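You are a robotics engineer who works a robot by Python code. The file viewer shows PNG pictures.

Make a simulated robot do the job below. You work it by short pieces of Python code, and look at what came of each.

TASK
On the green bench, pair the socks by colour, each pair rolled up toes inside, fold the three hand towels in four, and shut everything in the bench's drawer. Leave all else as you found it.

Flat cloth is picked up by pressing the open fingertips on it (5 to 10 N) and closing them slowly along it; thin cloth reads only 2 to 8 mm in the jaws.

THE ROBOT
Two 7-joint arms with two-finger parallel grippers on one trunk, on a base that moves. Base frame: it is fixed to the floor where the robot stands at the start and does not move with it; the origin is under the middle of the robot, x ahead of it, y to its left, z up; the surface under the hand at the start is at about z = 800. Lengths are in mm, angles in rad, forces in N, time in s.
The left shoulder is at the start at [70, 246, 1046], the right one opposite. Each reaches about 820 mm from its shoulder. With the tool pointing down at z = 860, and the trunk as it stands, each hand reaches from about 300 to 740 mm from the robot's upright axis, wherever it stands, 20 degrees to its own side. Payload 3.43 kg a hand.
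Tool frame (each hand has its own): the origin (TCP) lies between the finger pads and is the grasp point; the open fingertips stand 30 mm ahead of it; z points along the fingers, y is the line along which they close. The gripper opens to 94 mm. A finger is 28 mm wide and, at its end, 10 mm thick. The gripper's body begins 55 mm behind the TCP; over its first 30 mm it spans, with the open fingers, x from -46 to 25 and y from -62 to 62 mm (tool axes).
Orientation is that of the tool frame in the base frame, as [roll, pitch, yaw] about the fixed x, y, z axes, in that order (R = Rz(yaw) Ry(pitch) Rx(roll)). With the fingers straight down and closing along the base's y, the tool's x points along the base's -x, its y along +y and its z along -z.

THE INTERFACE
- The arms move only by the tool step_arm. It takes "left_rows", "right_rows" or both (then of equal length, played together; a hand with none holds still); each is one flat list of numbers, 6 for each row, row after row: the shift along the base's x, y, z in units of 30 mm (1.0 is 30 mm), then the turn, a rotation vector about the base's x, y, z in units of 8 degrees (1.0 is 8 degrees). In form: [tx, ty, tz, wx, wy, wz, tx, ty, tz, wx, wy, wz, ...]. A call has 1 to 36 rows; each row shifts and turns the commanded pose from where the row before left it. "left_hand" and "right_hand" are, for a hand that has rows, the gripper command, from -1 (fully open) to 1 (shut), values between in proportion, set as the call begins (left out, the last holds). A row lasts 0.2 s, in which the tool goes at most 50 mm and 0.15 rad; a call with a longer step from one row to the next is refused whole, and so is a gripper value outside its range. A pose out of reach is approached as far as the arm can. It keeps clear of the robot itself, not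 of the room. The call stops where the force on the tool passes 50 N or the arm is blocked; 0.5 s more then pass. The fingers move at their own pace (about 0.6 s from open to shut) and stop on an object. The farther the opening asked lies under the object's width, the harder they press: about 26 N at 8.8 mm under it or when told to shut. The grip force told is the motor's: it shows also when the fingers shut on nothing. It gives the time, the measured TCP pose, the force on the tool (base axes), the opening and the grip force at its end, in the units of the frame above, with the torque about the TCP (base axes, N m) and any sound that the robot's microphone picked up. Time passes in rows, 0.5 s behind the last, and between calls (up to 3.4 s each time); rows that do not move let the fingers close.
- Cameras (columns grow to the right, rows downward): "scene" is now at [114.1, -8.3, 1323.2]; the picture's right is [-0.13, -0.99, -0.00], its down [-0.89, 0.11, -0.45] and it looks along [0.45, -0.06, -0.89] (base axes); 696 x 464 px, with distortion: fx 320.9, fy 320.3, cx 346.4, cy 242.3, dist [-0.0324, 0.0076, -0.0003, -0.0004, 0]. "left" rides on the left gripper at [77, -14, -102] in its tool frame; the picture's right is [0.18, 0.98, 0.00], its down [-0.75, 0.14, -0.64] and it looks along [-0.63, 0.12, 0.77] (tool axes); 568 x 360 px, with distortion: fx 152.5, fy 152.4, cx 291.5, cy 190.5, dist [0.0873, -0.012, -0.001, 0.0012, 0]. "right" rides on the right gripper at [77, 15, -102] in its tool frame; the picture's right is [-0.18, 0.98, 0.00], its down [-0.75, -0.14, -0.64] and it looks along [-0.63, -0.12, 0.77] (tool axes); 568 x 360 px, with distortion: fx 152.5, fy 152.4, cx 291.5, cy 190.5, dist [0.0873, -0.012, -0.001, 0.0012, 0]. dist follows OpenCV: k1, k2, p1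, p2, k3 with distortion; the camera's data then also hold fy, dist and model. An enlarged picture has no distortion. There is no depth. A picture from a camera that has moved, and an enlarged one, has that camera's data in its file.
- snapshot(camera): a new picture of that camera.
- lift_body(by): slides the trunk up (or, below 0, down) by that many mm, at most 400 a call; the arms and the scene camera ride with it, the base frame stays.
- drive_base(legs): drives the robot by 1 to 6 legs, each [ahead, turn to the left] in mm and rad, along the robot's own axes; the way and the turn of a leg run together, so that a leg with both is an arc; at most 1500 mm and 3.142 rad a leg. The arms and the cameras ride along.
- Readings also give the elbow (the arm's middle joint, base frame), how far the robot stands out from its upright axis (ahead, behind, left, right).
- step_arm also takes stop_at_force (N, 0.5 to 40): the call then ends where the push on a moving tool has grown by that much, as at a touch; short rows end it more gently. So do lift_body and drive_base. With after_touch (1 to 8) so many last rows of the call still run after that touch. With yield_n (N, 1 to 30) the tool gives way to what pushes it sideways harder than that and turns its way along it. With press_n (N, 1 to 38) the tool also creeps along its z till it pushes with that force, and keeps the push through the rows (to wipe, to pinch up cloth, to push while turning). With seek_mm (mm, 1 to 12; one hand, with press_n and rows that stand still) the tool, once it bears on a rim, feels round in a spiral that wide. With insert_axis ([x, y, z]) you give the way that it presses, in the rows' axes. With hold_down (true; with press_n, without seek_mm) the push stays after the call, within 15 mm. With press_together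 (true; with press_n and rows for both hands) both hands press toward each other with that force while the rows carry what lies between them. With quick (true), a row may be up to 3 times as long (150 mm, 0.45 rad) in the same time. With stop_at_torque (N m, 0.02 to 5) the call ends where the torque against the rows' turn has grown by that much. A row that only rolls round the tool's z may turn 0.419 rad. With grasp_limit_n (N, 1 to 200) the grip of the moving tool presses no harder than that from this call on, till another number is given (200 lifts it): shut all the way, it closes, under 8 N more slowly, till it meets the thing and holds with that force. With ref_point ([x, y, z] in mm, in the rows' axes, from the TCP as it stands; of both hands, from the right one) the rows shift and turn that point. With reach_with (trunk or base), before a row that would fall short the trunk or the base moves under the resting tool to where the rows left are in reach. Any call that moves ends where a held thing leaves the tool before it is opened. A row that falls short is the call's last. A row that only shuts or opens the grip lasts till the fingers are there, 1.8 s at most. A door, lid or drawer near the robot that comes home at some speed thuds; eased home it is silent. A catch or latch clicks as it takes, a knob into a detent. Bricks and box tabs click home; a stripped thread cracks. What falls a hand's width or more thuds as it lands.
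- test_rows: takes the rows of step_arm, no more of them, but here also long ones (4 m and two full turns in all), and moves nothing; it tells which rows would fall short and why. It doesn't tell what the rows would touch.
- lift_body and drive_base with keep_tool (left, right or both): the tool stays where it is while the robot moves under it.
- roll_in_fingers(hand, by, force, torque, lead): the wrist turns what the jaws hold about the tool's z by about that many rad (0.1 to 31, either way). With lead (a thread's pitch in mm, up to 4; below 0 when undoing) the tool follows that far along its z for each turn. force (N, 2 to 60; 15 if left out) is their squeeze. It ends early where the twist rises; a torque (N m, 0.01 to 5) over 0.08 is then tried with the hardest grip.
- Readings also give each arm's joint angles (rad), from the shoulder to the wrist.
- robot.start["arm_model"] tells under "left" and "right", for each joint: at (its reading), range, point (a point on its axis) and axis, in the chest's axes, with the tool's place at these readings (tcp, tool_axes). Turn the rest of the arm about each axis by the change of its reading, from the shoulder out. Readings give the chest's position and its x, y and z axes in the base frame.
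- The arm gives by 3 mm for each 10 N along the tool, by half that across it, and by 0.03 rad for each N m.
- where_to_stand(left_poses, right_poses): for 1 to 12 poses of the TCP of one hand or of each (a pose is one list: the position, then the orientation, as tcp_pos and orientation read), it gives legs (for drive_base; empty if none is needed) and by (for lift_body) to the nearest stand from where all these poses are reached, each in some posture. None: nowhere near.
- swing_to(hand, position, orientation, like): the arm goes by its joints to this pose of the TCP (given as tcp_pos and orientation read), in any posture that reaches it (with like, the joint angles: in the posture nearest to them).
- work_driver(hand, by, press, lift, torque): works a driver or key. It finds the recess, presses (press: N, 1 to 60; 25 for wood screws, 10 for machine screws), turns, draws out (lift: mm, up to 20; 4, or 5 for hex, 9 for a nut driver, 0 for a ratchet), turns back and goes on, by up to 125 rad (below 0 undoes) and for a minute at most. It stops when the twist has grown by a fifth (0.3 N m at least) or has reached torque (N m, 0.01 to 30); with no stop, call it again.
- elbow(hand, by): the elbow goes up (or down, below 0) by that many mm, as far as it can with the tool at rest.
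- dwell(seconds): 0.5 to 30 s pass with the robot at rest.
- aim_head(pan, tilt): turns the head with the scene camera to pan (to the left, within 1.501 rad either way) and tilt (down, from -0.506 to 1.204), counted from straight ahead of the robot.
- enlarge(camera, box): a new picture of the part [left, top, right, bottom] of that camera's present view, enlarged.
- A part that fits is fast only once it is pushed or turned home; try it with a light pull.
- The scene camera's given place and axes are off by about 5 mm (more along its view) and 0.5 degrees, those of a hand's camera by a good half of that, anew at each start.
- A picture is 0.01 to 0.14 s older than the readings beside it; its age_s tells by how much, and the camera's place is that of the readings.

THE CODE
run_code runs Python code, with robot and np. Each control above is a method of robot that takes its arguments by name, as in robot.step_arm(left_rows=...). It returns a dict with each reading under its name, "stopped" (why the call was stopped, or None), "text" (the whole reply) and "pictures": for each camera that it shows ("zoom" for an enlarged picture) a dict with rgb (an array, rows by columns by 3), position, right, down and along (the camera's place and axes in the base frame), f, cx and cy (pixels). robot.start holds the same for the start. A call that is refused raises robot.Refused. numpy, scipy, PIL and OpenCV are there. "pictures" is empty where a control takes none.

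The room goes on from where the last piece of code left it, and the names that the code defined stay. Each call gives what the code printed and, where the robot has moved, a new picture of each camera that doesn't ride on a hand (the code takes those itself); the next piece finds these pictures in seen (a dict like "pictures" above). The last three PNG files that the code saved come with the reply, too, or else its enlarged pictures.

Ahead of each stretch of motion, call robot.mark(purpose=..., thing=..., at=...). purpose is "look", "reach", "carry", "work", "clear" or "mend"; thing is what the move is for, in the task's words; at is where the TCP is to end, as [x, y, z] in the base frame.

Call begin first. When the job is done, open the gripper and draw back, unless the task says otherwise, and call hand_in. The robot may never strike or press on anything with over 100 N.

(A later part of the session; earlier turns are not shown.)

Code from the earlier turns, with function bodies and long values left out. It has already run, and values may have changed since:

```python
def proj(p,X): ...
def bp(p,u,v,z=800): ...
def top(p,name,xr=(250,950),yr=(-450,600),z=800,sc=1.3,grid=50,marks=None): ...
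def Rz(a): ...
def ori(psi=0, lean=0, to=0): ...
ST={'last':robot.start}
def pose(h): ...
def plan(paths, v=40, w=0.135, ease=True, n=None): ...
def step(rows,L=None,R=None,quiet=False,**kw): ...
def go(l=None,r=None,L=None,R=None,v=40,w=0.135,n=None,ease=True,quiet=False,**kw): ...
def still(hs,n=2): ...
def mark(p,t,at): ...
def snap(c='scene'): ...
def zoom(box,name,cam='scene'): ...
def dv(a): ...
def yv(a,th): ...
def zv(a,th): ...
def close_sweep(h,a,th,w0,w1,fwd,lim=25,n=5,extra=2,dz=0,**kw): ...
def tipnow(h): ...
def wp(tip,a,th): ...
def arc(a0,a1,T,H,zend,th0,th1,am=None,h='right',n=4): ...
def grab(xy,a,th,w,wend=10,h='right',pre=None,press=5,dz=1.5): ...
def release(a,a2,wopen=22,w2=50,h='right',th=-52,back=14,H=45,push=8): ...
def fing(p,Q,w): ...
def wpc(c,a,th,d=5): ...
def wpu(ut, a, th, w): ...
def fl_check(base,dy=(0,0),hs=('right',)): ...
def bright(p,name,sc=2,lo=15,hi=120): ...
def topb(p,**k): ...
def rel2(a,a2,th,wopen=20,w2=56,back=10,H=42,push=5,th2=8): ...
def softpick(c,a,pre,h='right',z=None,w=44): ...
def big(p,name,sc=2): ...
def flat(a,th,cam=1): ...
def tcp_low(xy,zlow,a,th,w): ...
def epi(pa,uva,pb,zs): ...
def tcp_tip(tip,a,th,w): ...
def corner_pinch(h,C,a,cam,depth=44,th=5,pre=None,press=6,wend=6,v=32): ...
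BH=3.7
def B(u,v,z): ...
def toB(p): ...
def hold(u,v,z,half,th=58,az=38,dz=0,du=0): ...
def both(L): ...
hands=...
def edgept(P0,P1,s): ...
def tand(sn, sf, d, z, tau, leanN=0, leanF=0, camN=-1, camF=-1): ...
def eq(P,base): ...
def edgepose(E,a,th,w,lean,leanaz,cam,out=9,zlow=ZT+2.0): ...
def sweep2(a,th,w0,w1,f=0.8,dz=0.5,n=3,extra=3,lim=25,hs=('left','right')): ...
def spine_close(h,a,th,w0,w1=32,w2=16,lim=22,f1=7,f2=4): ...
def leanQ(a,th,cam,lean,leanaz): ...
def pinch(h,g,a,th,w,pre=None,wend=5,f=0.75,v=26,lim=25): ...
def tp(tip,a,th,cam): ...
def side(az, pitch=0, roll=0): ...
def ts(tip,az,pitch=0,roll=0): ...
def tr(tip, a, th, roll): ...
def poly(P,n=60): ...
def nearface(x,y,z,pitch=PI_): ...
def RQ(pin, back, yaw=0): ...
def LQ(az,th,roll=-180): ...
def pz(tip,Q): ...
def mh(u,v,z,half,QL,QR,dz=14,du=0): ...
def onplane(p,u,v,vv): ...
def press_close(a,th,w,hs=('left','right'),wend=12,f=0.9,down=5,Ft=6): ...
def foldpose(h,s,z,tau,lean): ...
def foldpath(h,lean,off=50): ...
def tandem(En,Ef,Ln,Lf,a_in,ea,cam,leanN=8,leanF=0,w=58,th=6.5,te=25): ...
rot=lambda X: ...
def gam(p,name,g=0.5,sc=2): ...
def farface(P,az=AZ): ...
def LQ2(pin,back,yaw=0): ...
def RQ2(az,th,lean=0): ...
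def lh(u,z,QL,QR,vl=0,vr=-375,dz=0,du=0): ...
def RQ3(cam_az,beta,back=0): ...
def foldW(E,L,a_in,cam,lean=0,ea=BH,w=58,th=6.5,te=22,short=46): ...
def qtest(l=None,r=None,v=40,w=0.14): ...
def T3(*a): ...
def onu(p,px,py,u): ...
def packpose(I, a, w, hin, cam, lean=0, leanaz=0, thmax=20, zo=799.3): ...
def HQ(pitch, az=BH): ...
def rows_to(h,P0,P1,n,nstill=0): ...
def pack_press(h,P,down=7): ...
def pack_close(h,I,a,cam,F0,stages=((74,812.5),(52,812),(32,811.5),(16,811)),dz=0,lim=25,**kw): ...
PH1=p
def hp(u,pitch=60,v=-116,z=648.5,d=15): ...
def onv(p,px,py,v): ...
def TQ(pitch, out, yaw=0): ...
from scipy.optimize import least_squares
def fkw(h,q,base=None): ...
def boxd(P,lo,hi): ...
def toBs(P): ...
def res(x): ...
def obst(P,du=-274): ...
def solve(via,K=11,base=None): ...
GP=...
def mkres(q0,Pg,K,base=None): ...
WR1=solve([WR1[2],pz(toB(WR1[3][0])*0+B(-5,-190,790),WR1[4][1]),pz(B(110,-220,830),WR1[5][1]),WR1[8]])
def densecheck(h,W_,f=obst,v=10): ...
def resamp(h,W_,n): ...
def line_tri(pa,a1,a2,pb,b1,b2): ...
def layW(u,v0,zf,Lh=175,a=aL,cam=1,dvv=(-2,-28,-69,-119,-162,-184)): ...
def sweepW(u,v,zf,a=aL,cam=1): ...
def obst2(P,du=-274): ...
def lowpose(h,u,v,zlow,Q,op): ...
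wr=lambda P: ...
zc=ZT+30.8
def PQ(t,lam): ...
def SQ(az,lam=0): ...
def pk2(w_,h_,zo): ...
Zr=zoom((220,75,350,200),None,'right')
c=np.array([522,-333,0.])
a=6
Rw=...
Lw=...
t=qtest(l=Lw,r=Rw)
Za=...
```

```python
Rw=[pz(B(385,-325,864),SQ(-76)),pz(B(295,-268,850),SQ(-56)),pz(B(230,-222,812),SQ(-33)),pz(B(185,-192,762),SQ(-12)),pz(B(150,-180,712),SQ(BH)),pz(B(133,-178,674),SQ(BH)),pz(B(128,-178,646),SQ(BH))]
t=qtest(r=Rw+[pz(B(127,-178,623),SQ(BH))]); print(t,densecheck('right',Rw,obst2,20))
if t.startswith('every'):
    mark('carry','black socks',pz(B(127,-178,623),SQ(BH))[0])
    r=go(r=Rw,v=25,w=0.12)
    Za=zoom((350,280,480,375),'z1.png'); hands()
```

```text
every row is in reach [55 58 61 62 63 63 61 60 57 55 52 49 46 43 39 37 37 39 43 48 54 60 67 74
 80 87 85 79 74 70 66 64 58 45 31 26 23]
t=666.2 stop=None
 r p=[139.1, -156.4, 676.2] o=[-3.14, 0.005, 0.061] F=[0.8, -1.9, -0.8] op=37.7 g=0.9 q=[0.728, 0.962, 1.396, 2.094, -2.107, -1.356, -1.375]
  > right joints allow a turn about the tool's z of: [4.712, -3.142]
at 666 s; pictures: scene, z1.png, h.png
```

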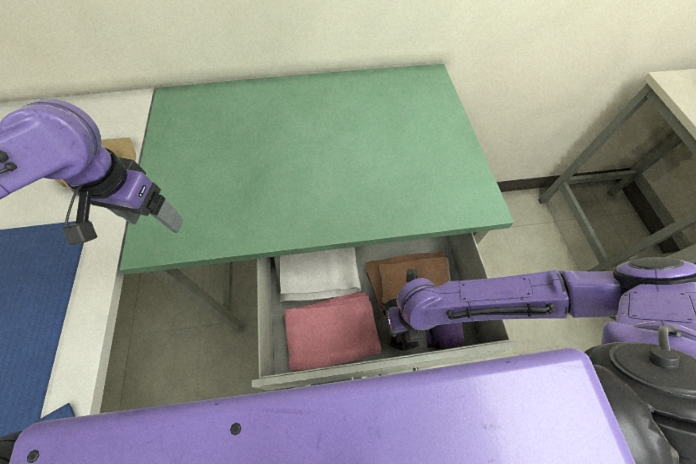

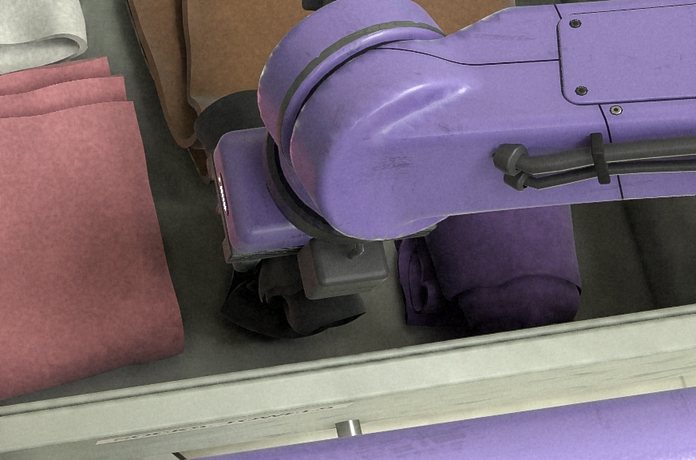

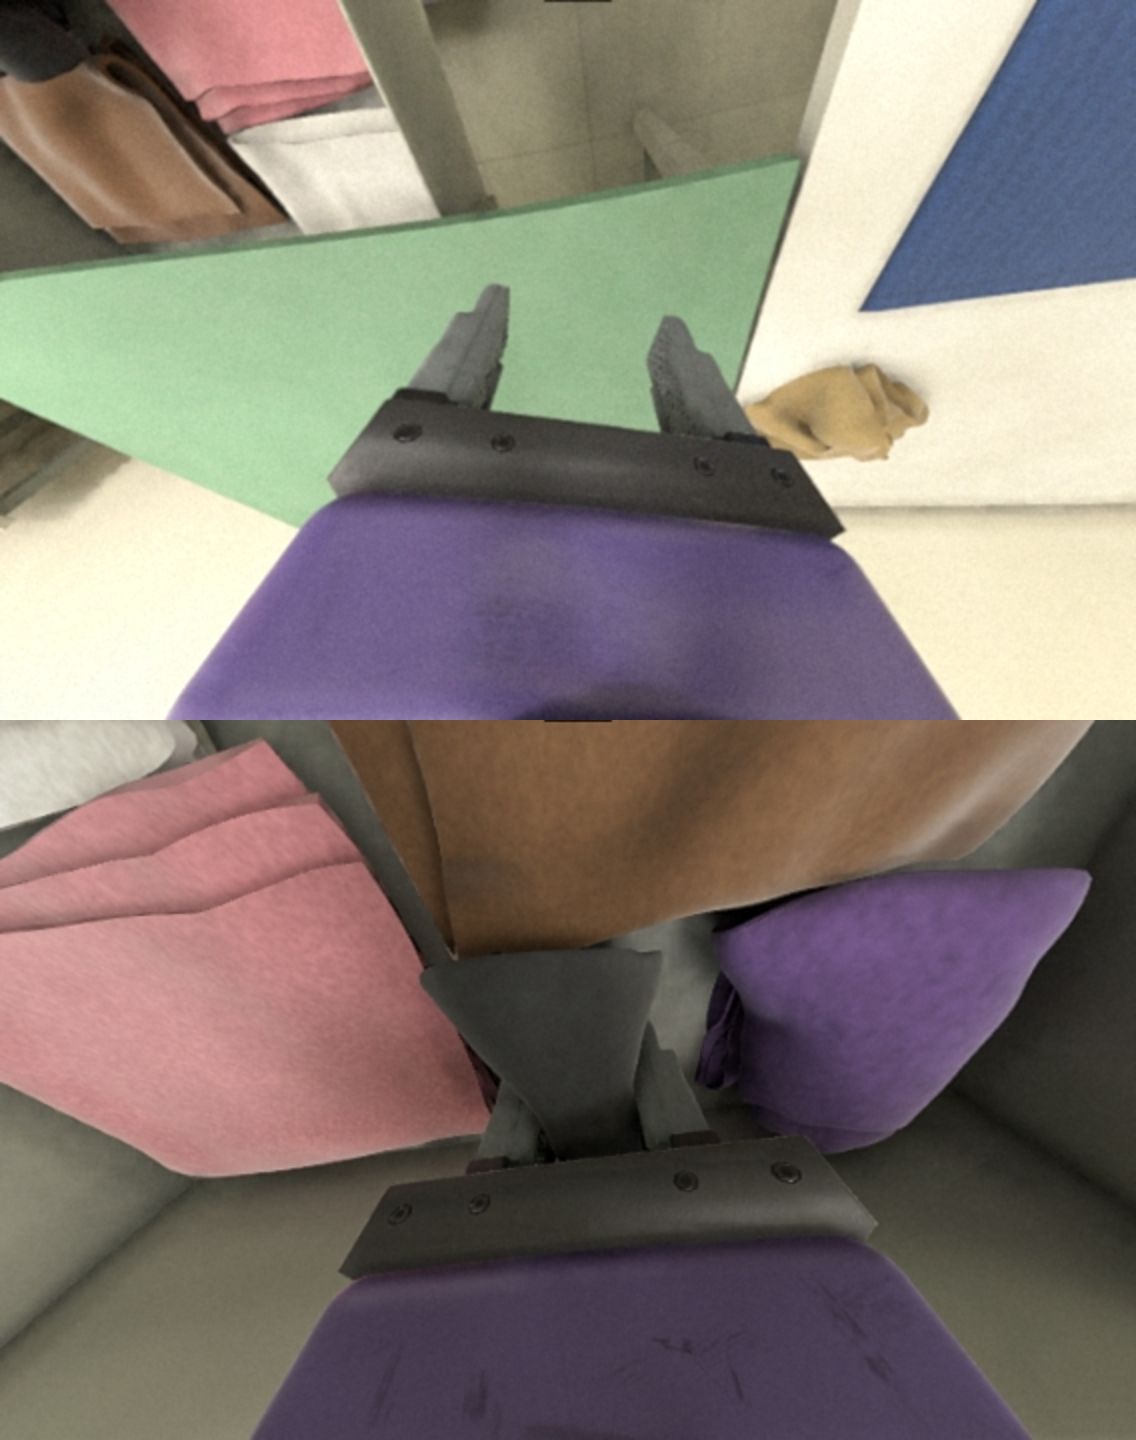

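```python
r=go(r=[pz(B(120,-179,636),SQ(BH)),pz(B(118,-179,624),SQ(BH))],v=10)
mark('clear','black socks',B(122,-178,745))
r=step(still(('right',),3),R=80,quiet=True); print(r['right_ft_force'])
Rw=[pz(B(119,-178,660),SQ(BH)),pz(B(126,-177,716),SQ(BH-4))]
print(qtest(r=Rw),densecheck('right',Rw,obst2,20))
r=go(r=Rw,v=24)
hands(); Za=zoom((350,280,480,375),'z1.png')
```

```text
t=667.4 stop=None
 r p=[129.4, -157.2, 654.4] o=[-3.14, -0.004, 0.066] F=[1.1, -1.9, 0.9] op=37.8 g=1.2 q=[0.668, 0.937, 1.395, 2.039, -2.187, -1.309, -1.381]
  > right joints allow a turn about the tool's z of: [4.887, -3.142]
[1.0, -1.5, -0.2]
every row is in reach [13 14 14 21 37]
t=670.1 stop=None
 r p=[137.1, -155.1, 746.0] o=[3.14, 0.002, 0.002] F=[0.7, -1.8, -0.5] op=80.1 g=0.1 q=[0.806, 1.061, 1.447, 2.311, -1.96, -1.532, -1.236]
  > right joints allow a turn about the tool's z of: [4.363, -1.745]
at 670 s; pictures: scene, h.png, z1.png
```

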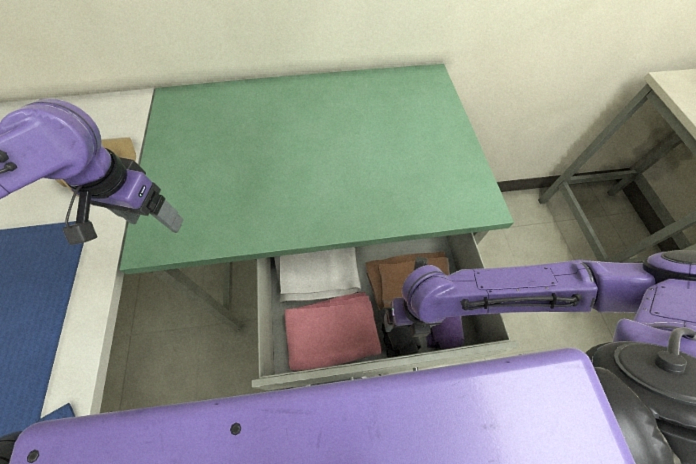

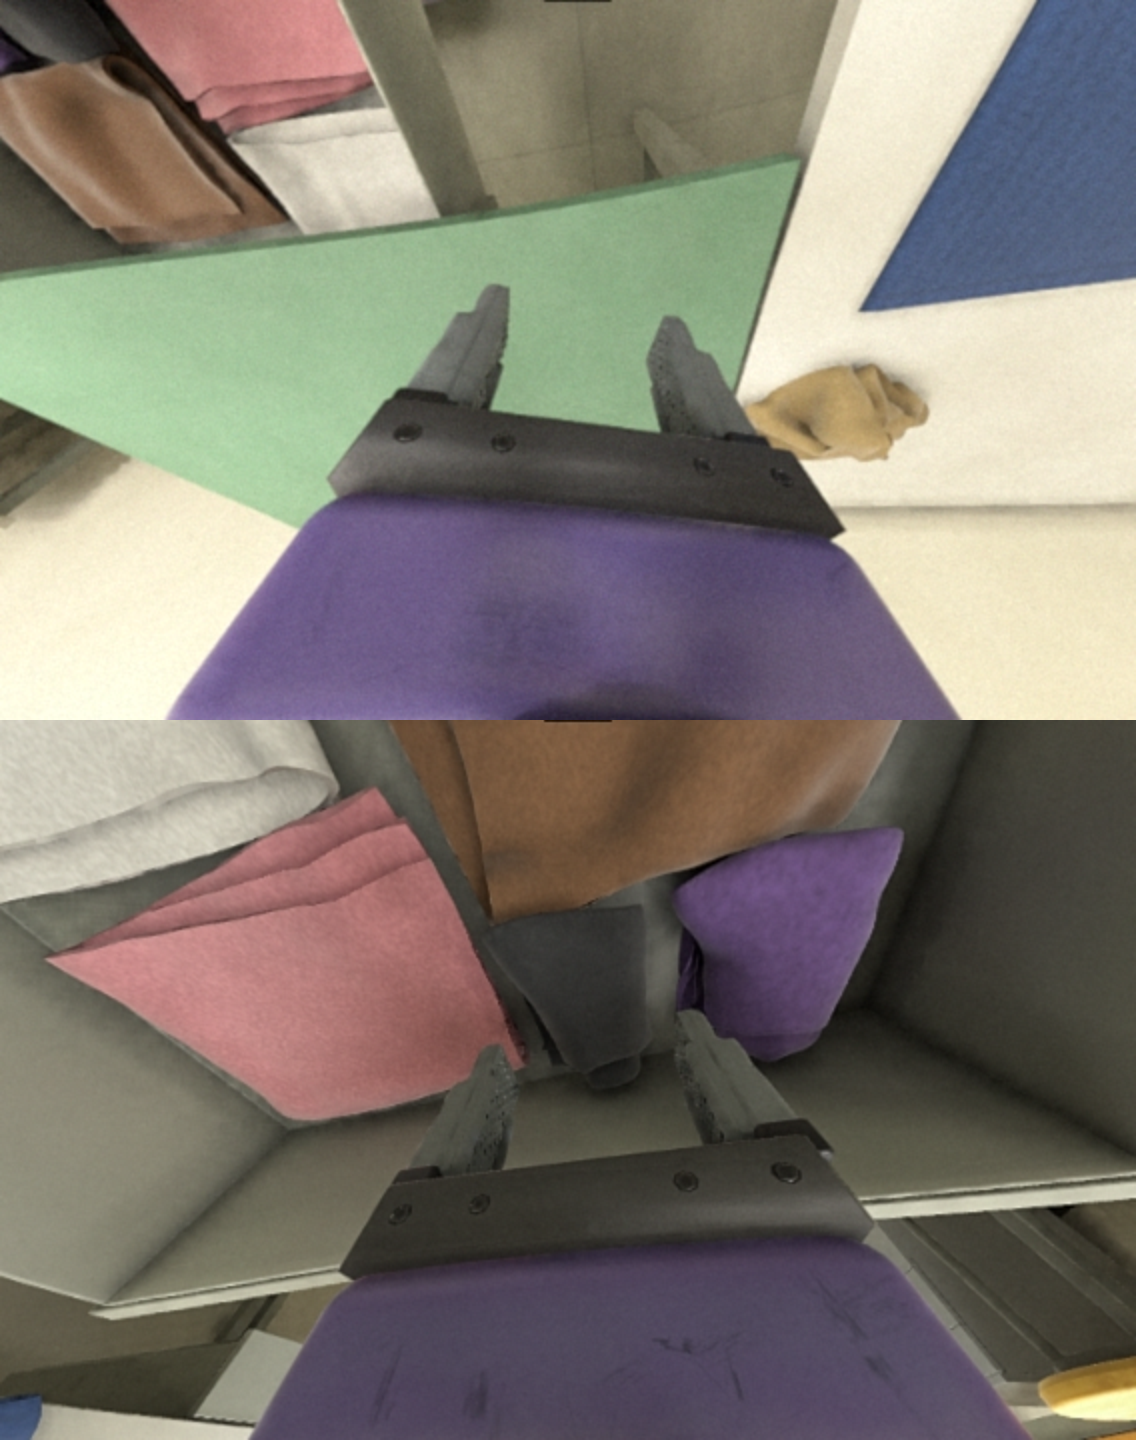

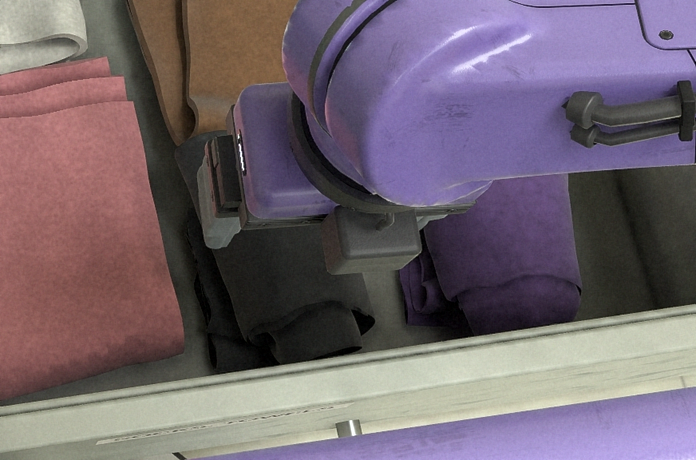

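```python
obst_solid=obst
def obst(P,du=-274):
    Pb=toBs(P)
    return np.min([obst2(P),boxd(Pb,[309+du,-388,300],[305,162,688]),boxd(Pb,[267+du,-194,642],[309+du,-33,655])],axis=0)
qc=np.array(ST['last']['right_joint angles']); K=5
q5=np.array([0.51,0.78,0.86,2.46,-2.77,-2.78,0.17])
x0=np.array([qc+(q5-qc)*(i+1)/K for i in range(K)]).ravel()
sol=least_squares(mkres(qc,WR1[5],K),x0,max_nfev=60); Wb=[]
for q in sol.x.reshape(K,7):
    t,Rm,P=fkw('right',q); Wb.append((t,Rm)); print(q.round(2),toB(t+30*Rm[:,2]).round(0),Rm[:,2].round(2),Rm[:,0].round(2),obst(t+GP@Rm.T).min().round(0))
G1=hp(-0.5); Pre=(G1[0]-27*G1[1][:,2],G1[1])
Wb=Wb[:-1]+[WR1[5],WR1[4],WR1[3],WR1[2],WR1[1],Pre]
print(qtest(r=Wb)); print(qtest(r=Wb+[G1,hp(278)])); print(densecheck('right',Wb,obst))
```

```text
[ 0.74  0.94  1.38  2.39 -2.16 -1.91 -0.92] [ 121. -172.  730.] [ 0.23 -0.15 -0.96] [0.97 0.09 0.22] 24.0
[ 0.64  0.83  1.27  2.41 -2.35 -2.28 -0.61] [ 116. -164.  747.] [ 0.49 -0.21 -0.85] [0.87 0.13 0.47] 16.0
[ 0.55  0.78  1.12  2.4  -2.6  -2.57 -0.32] [ 105. -159.  773.] [ 0.72 -0.18 -0.67] [0.7  0.11 0.71] 20.0
[ 0.52  0.76  0.97  2.41 -2.75 -2.75 -0.09] [  83. -155.  798.] [ 0.83 -0.11 -0.55] [0.56 0.05 0.83] 24.0
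[ 0.51  0.78  0.86  2.46 -2.77 -2.77  0.16] [  44. -158.  800.] [ 0.79 -0.06 -0.61] [ 0.6  -0.15  0.79] 19.0
every row is in reach
every row is in reach
[29 30 31 28 26 24 23 21 19 18 16 15 15 16 17 19 20 20 23 23 25 24 20 20
 20 19 21 23 25 28 27 25 23 22 21 20 20 19 19 18 18 17 17 17 16 16 16 16
 16 16 16 16 17 15  9  4]
at 670 s; pictures: scene
```

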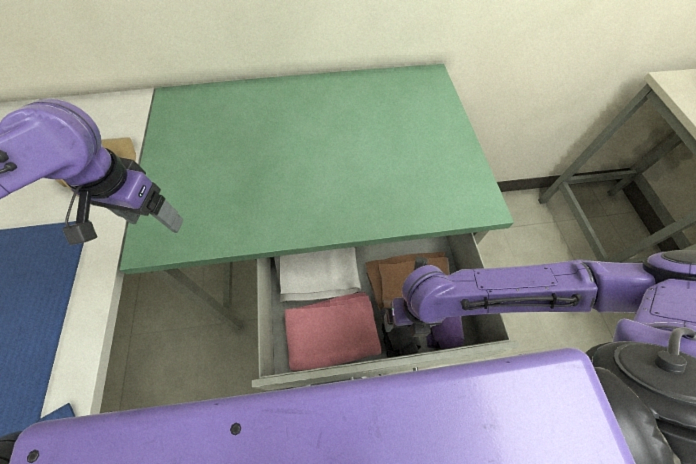

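```python
mark('reach','drawer',G1[0])
r=go(r=Wb,R=30,v=24,w=0.12)
pr=snap('right'); big(pr,'h.png',2)
for pt in (B(-0.5,-45,648.5),B(-0.5,-116,648.5),B(-0.5,-180,648.5)): print(proj(pr,pt)*2)
Za=zoom((255,230,485,380),'z1.png'); Zs=zoom((375,290,475,360),None); gam(Zs,'z2.png',0.75)
```

```text
t=675.5 stop=None
 r p=[-13.8, -104.5, 684.9] o=[-2.615, 0.004, -1.508] F=[0.2, -0.3, -0.2] op=29.1 g=0.1 q=[0.768, 0.405, 0.634, 2.161, -2.585, -2.124, 1.552]
  > right joints allow a turn about the tool's z of: [1.745, -2.443]
[604.36360237 414.02516393]
[585.08592557 321.44356026]
[554.44197219 171.40193644]
at 676 s; pictures: scene, h.png, z1.png, z2.png
```

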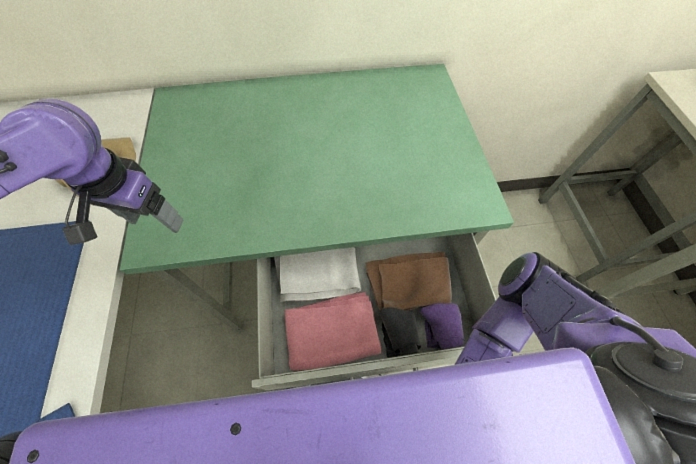

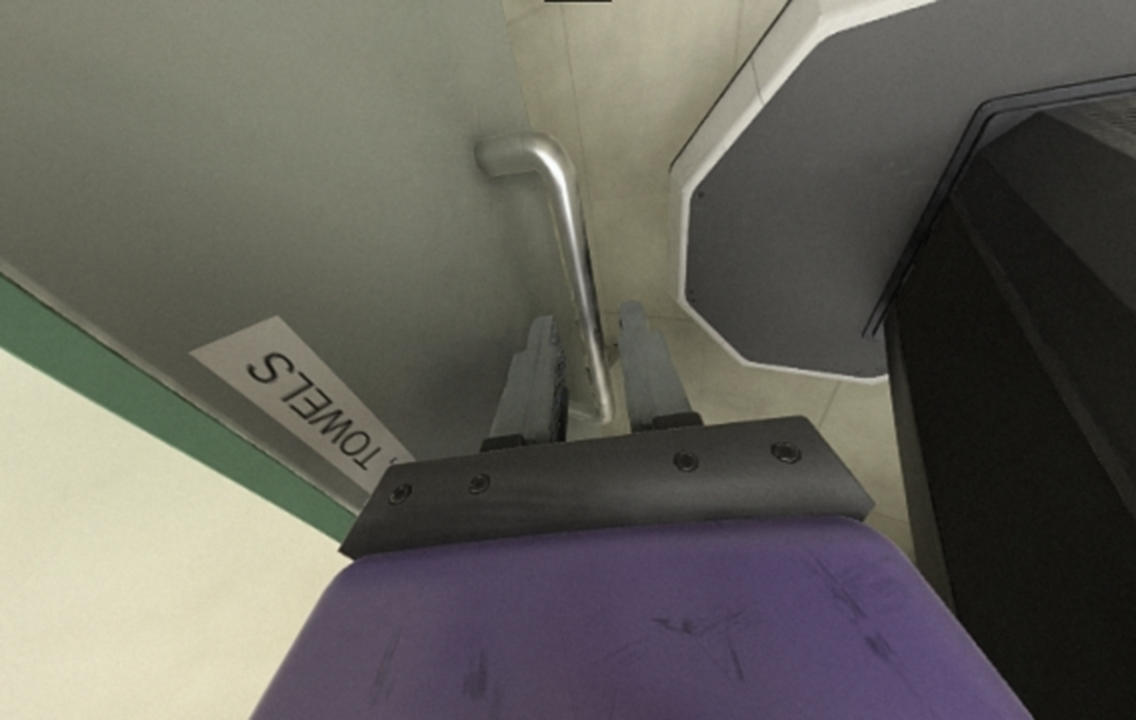

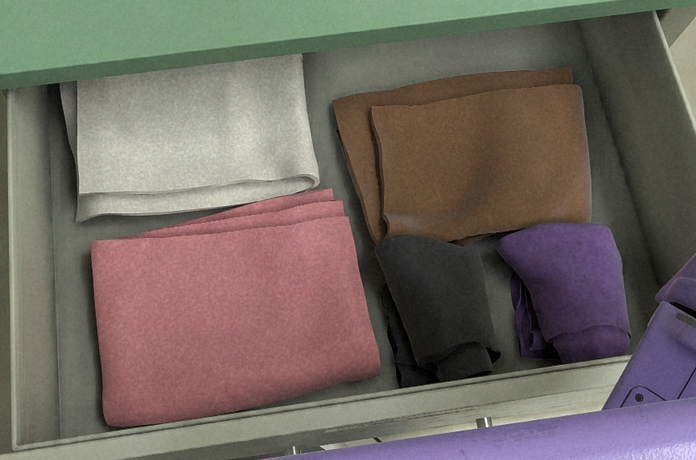

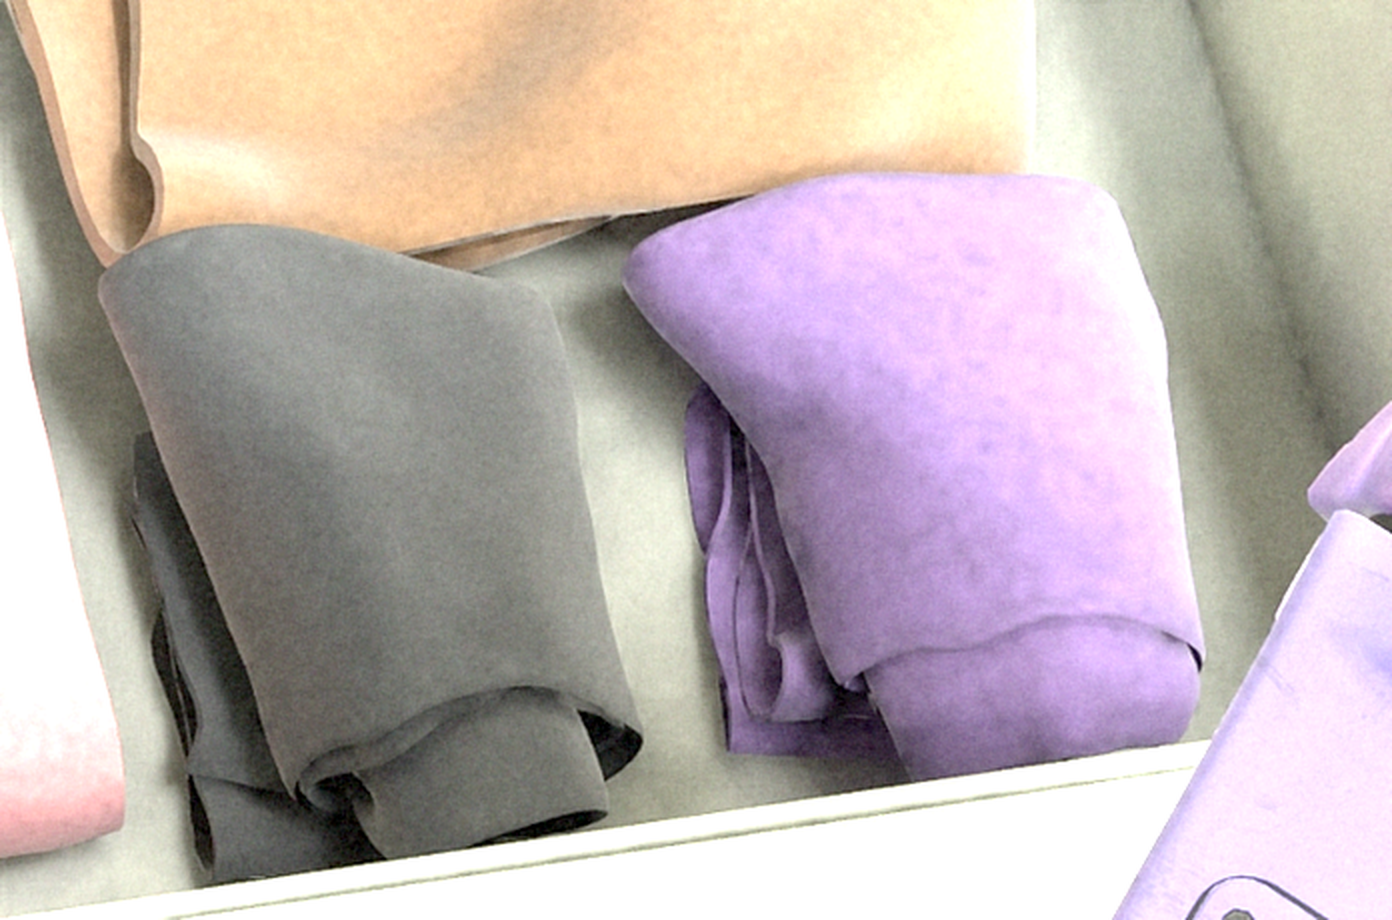

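```python
print(ST['last']['right_elbow'])
r=go(r=[G1],v=12,quiet=True); print(r['right_ft_force'])
r=step(still(('right',),2),R=0,grasp_limit_n=40)
print(toB(pose('right')[0]))
if 5<r['right_opening']<14:
    mark('work','drawer',hp(273.3)[0])
    rw=np.zeros((30,6)); d=np.r_[[10.]*26,[8,5,4,3]]; rw[:,:3]=np.outer(d,dv(BH))/30
    r=step({'right':rw},yield_n=8,stop_at_force=18)
    print([l for l in r['text'].split('\n') if 'sound' in l or 'stop' in l or 'heard' in l or 'elbow' in l]); print(toB(pose('right')[0]))
    p=snap('scene'); big(p,'s.png',2); pr=snap('right'); big(pr,'h.png',2)
```

```text
[129.0, -322.0, 957.0]
[-0.2, 0.2, -0.2]
t=677.4 stop=None
 r p=[-0.5, -103.1, 662.5] o=[-2.623, -0.004, -1.503] F=[0.9, 1.9, 1.6] op=11.8 g=26.3 q=[0.808, 0.365, 0.614, 2.089, -2.594, -2.009, 1.522]
  > right joints allow a turn about the tool's z of: [1.745, -2.269]
[  -7.9911588  -115.82573713  662.5       ]
t=689.2 stop=None
 r p=[274.6, -85.6, 662.4] o=[-2.63, -0.003, -1.501] F=[-9.9, 3.4, 1.9] op=11.8 g=26.1 q=[1.389, 0.311, 0.63, 1.796, -2.471, -1.108, 1.002]
  > right joints allow a turn about the tool's z of: [3.142, -4.712] | heard: thud
['left_elbow: [24.0, 529.0, 1198.0]', 'right_elbow: [227.0, -290.0, 1095.0]', 'heard: thud']
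[ 267.66474318 -116.11505181  662.4       ]
at 689 s; pictures: scene, s.png, h.png
```

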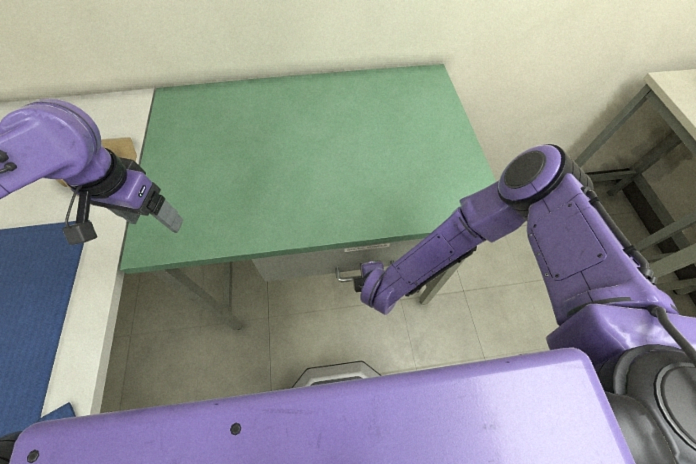

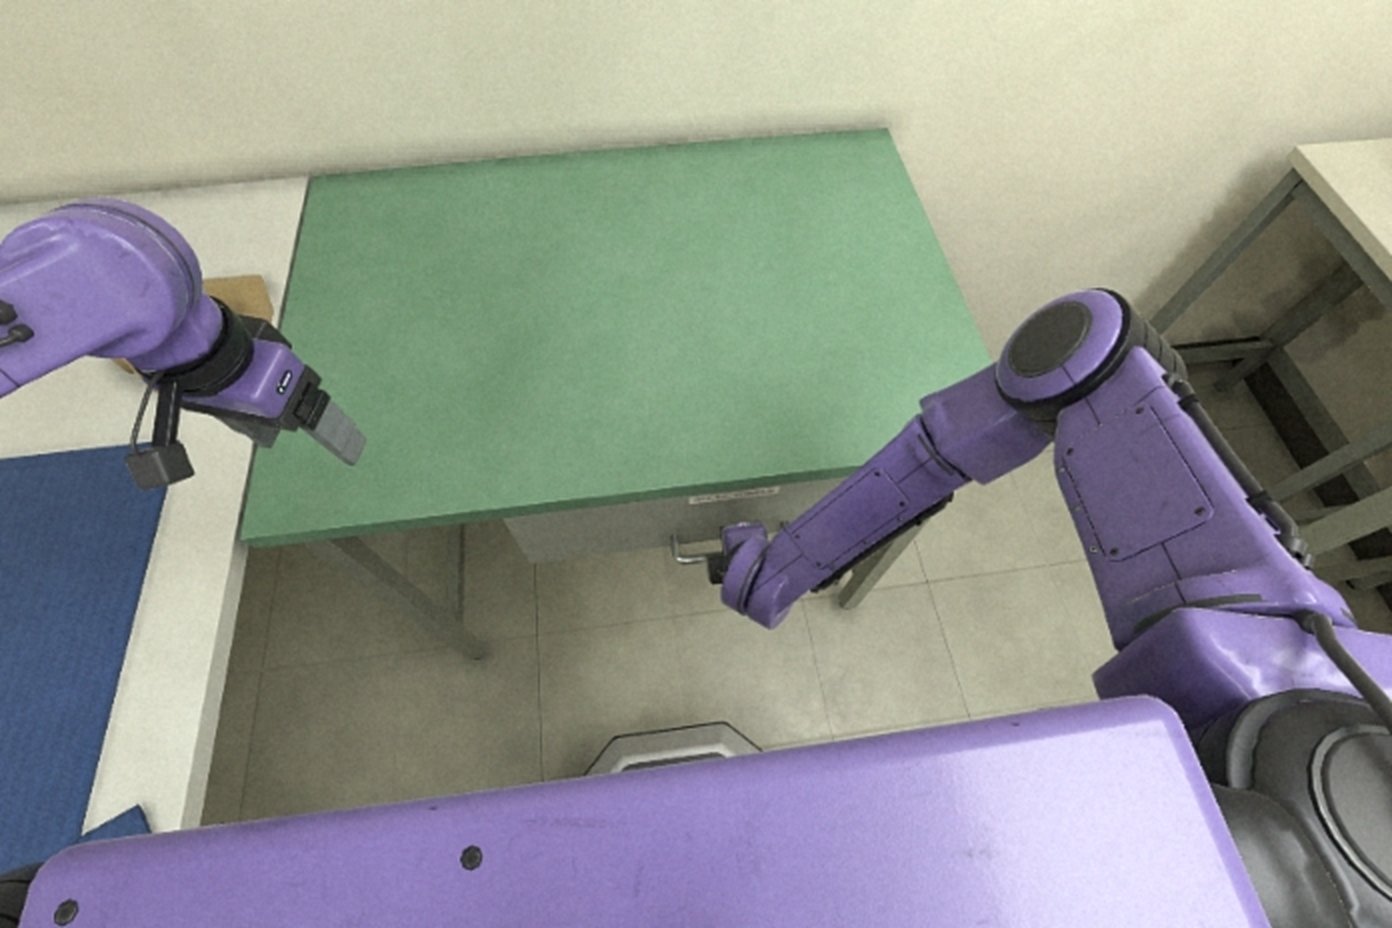

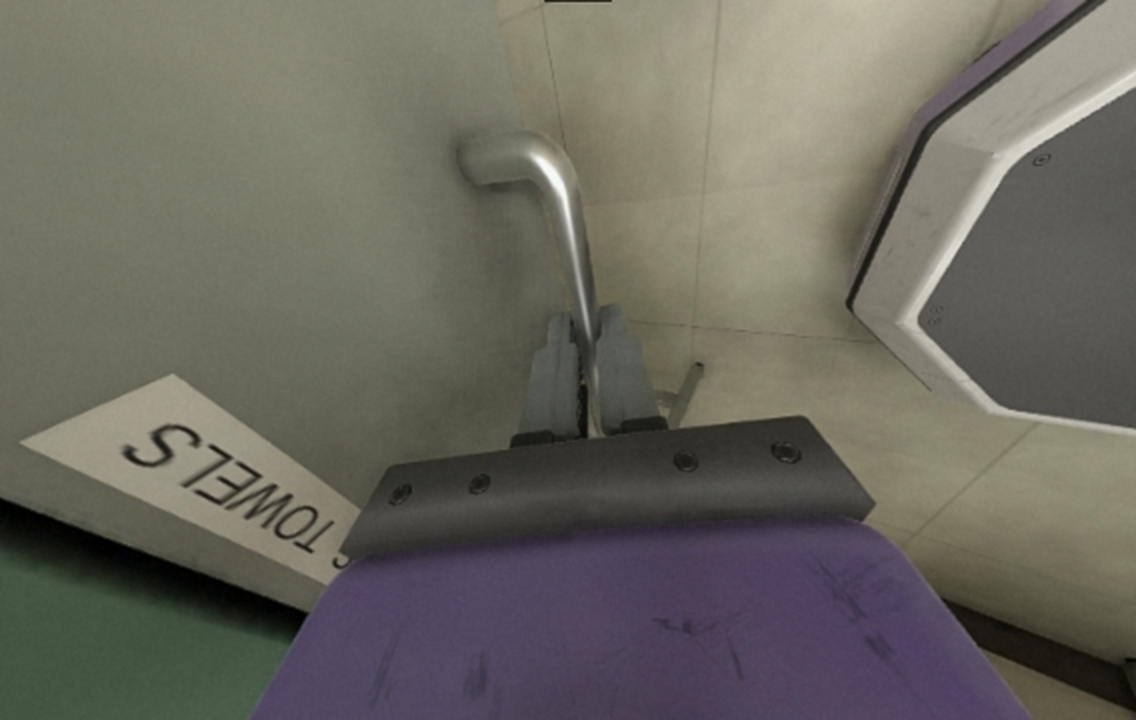

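```python
Pc=pose('right'); zt=Pc[1][:,2]
W1=[(Pc[0]-45*zt-2*dv(BH),Pc[1])]
W2=[(Pc[0]-90*zt-15*dv(BH),Pc[1]),pz(B(185,-190,745),HQ(62))]
print(qtest(r=W1+W2))
mark('clear','drawer',W2[-1][0])
step(still(('right',),1),R=29,quiet=True)
r=go(r=W1,v=18,quiet=True)
rows=plan({'right':W2},30,0.135,True,None); rows['left']=np.zeros_like(rows['right'])
r=step(rows,L=94,R=94)
p=snap('scene'); big(p,'s.png',2); hands()
Za=zoom((320,235,410,295),'z1.png')
print('handle now',toB(bp(p,679/2,560/2,648.5)).round(0),'before',toB(bp(PH1,679/2,560/2,648.5)).round(0))
```

```text
every row is in reach
t=693.7 stop=None
 r p=[183.0, -166.1, 771.8] o=[-2.649, 0.004, -1.506] F=[-0.1, 0.3, -0.3] op=94.0 g=0.1 q=[1.705, 0.661, 0.422, 2.426, -2.559, -1.349, 1.114]
 l p=[298.9, 314.1, 979.2] o=[-3.138, 0.082, 2.859] F=[-0.5, 2.6, -2.8] op=93.6 g=0.0 q=[1.897, 1.246, 1.213, 2.094, -1.031, -1.684, 1.004]
  > left joints allow a turn about the tool's z of: [4.014, -2.094] | right joints allow a turn about the tool's z of: [2.443, -2.269]
handle now [278. -41. 648.] before [278. -41. 648.]
at 694 s; pictures: scene, s.png, h.png, z1.png
```

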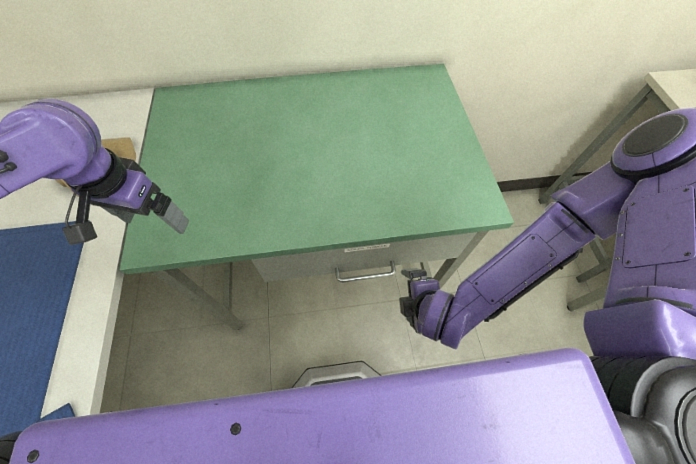

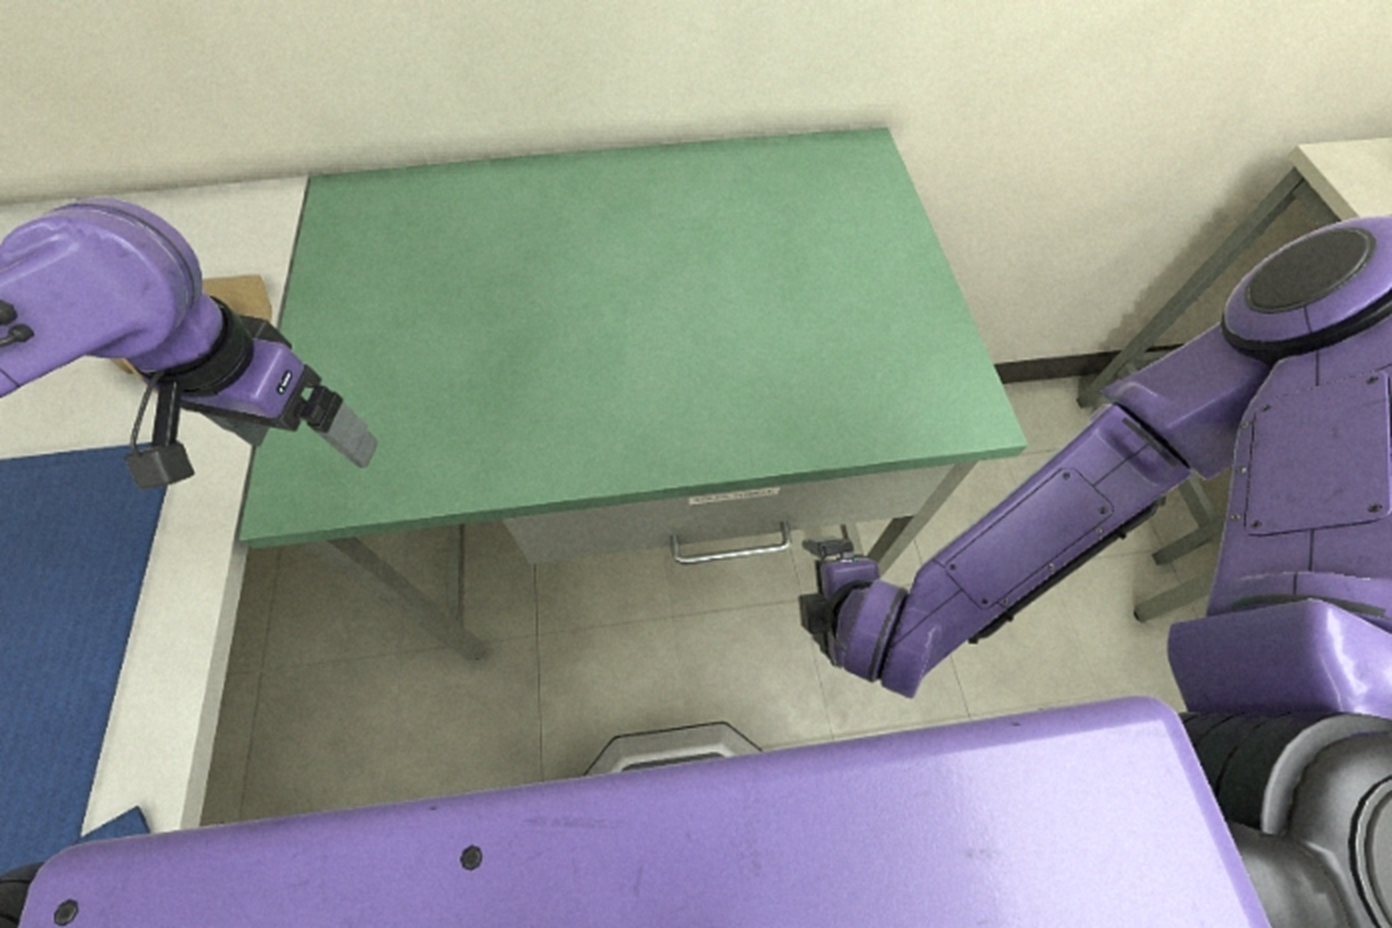

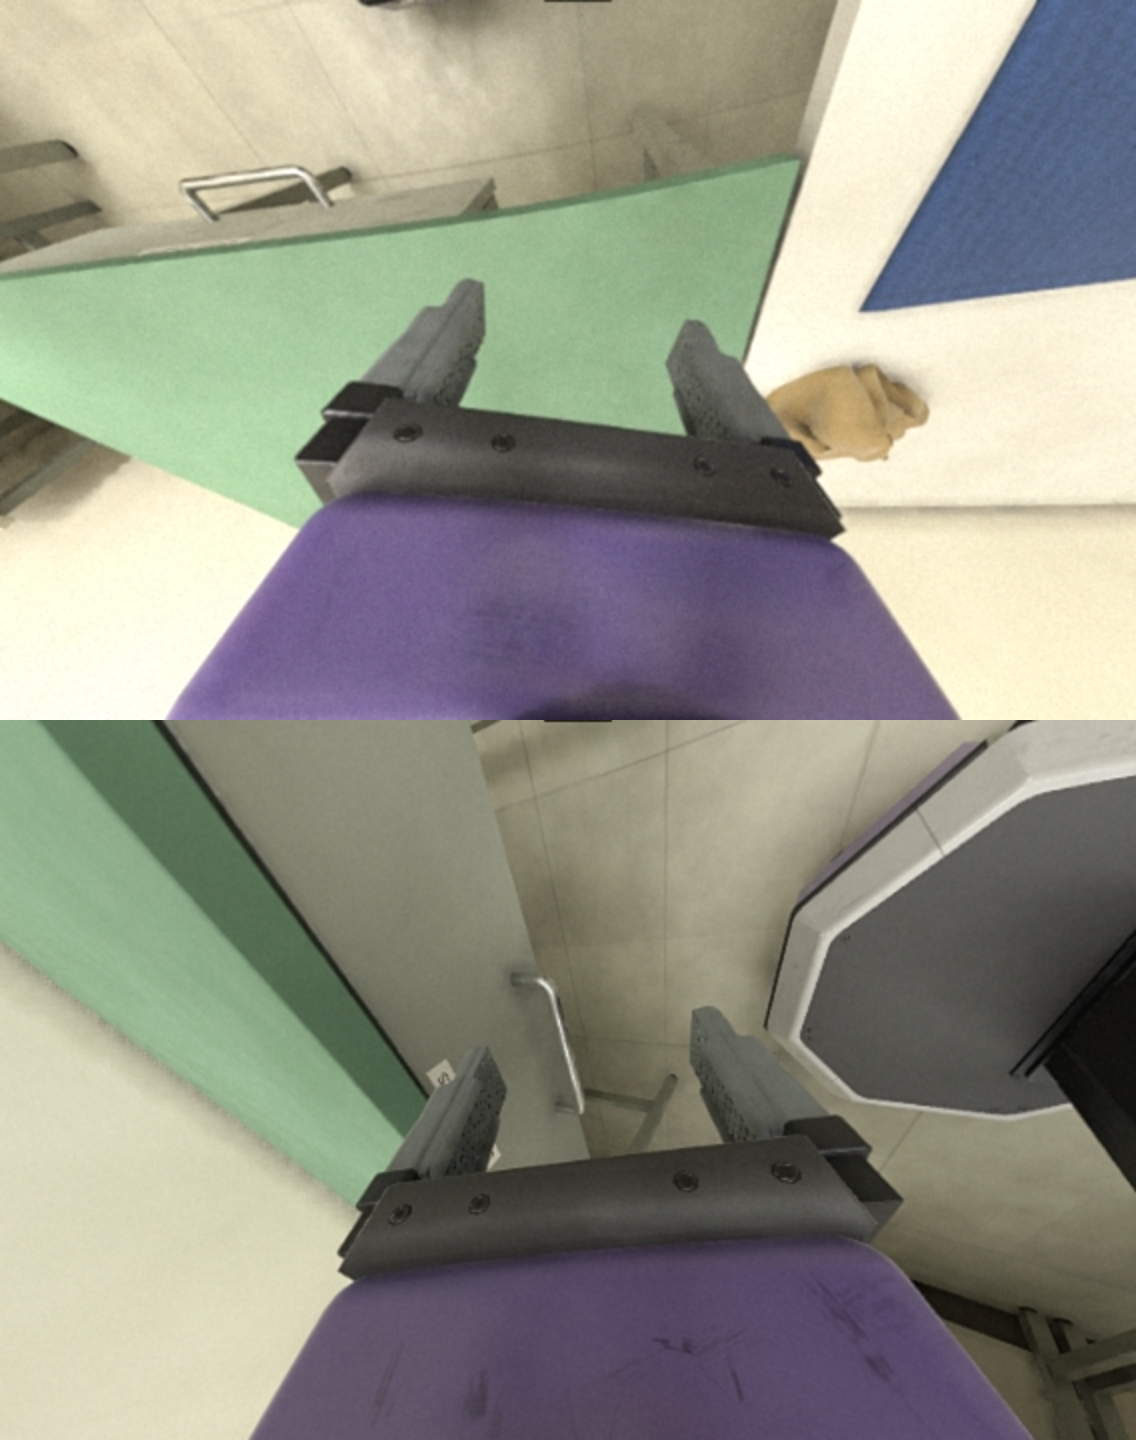

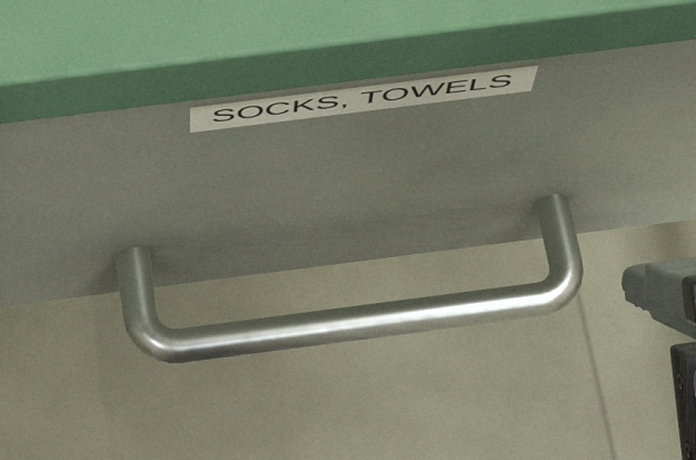

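Request:
hand_in()

```text
Handed in.
```

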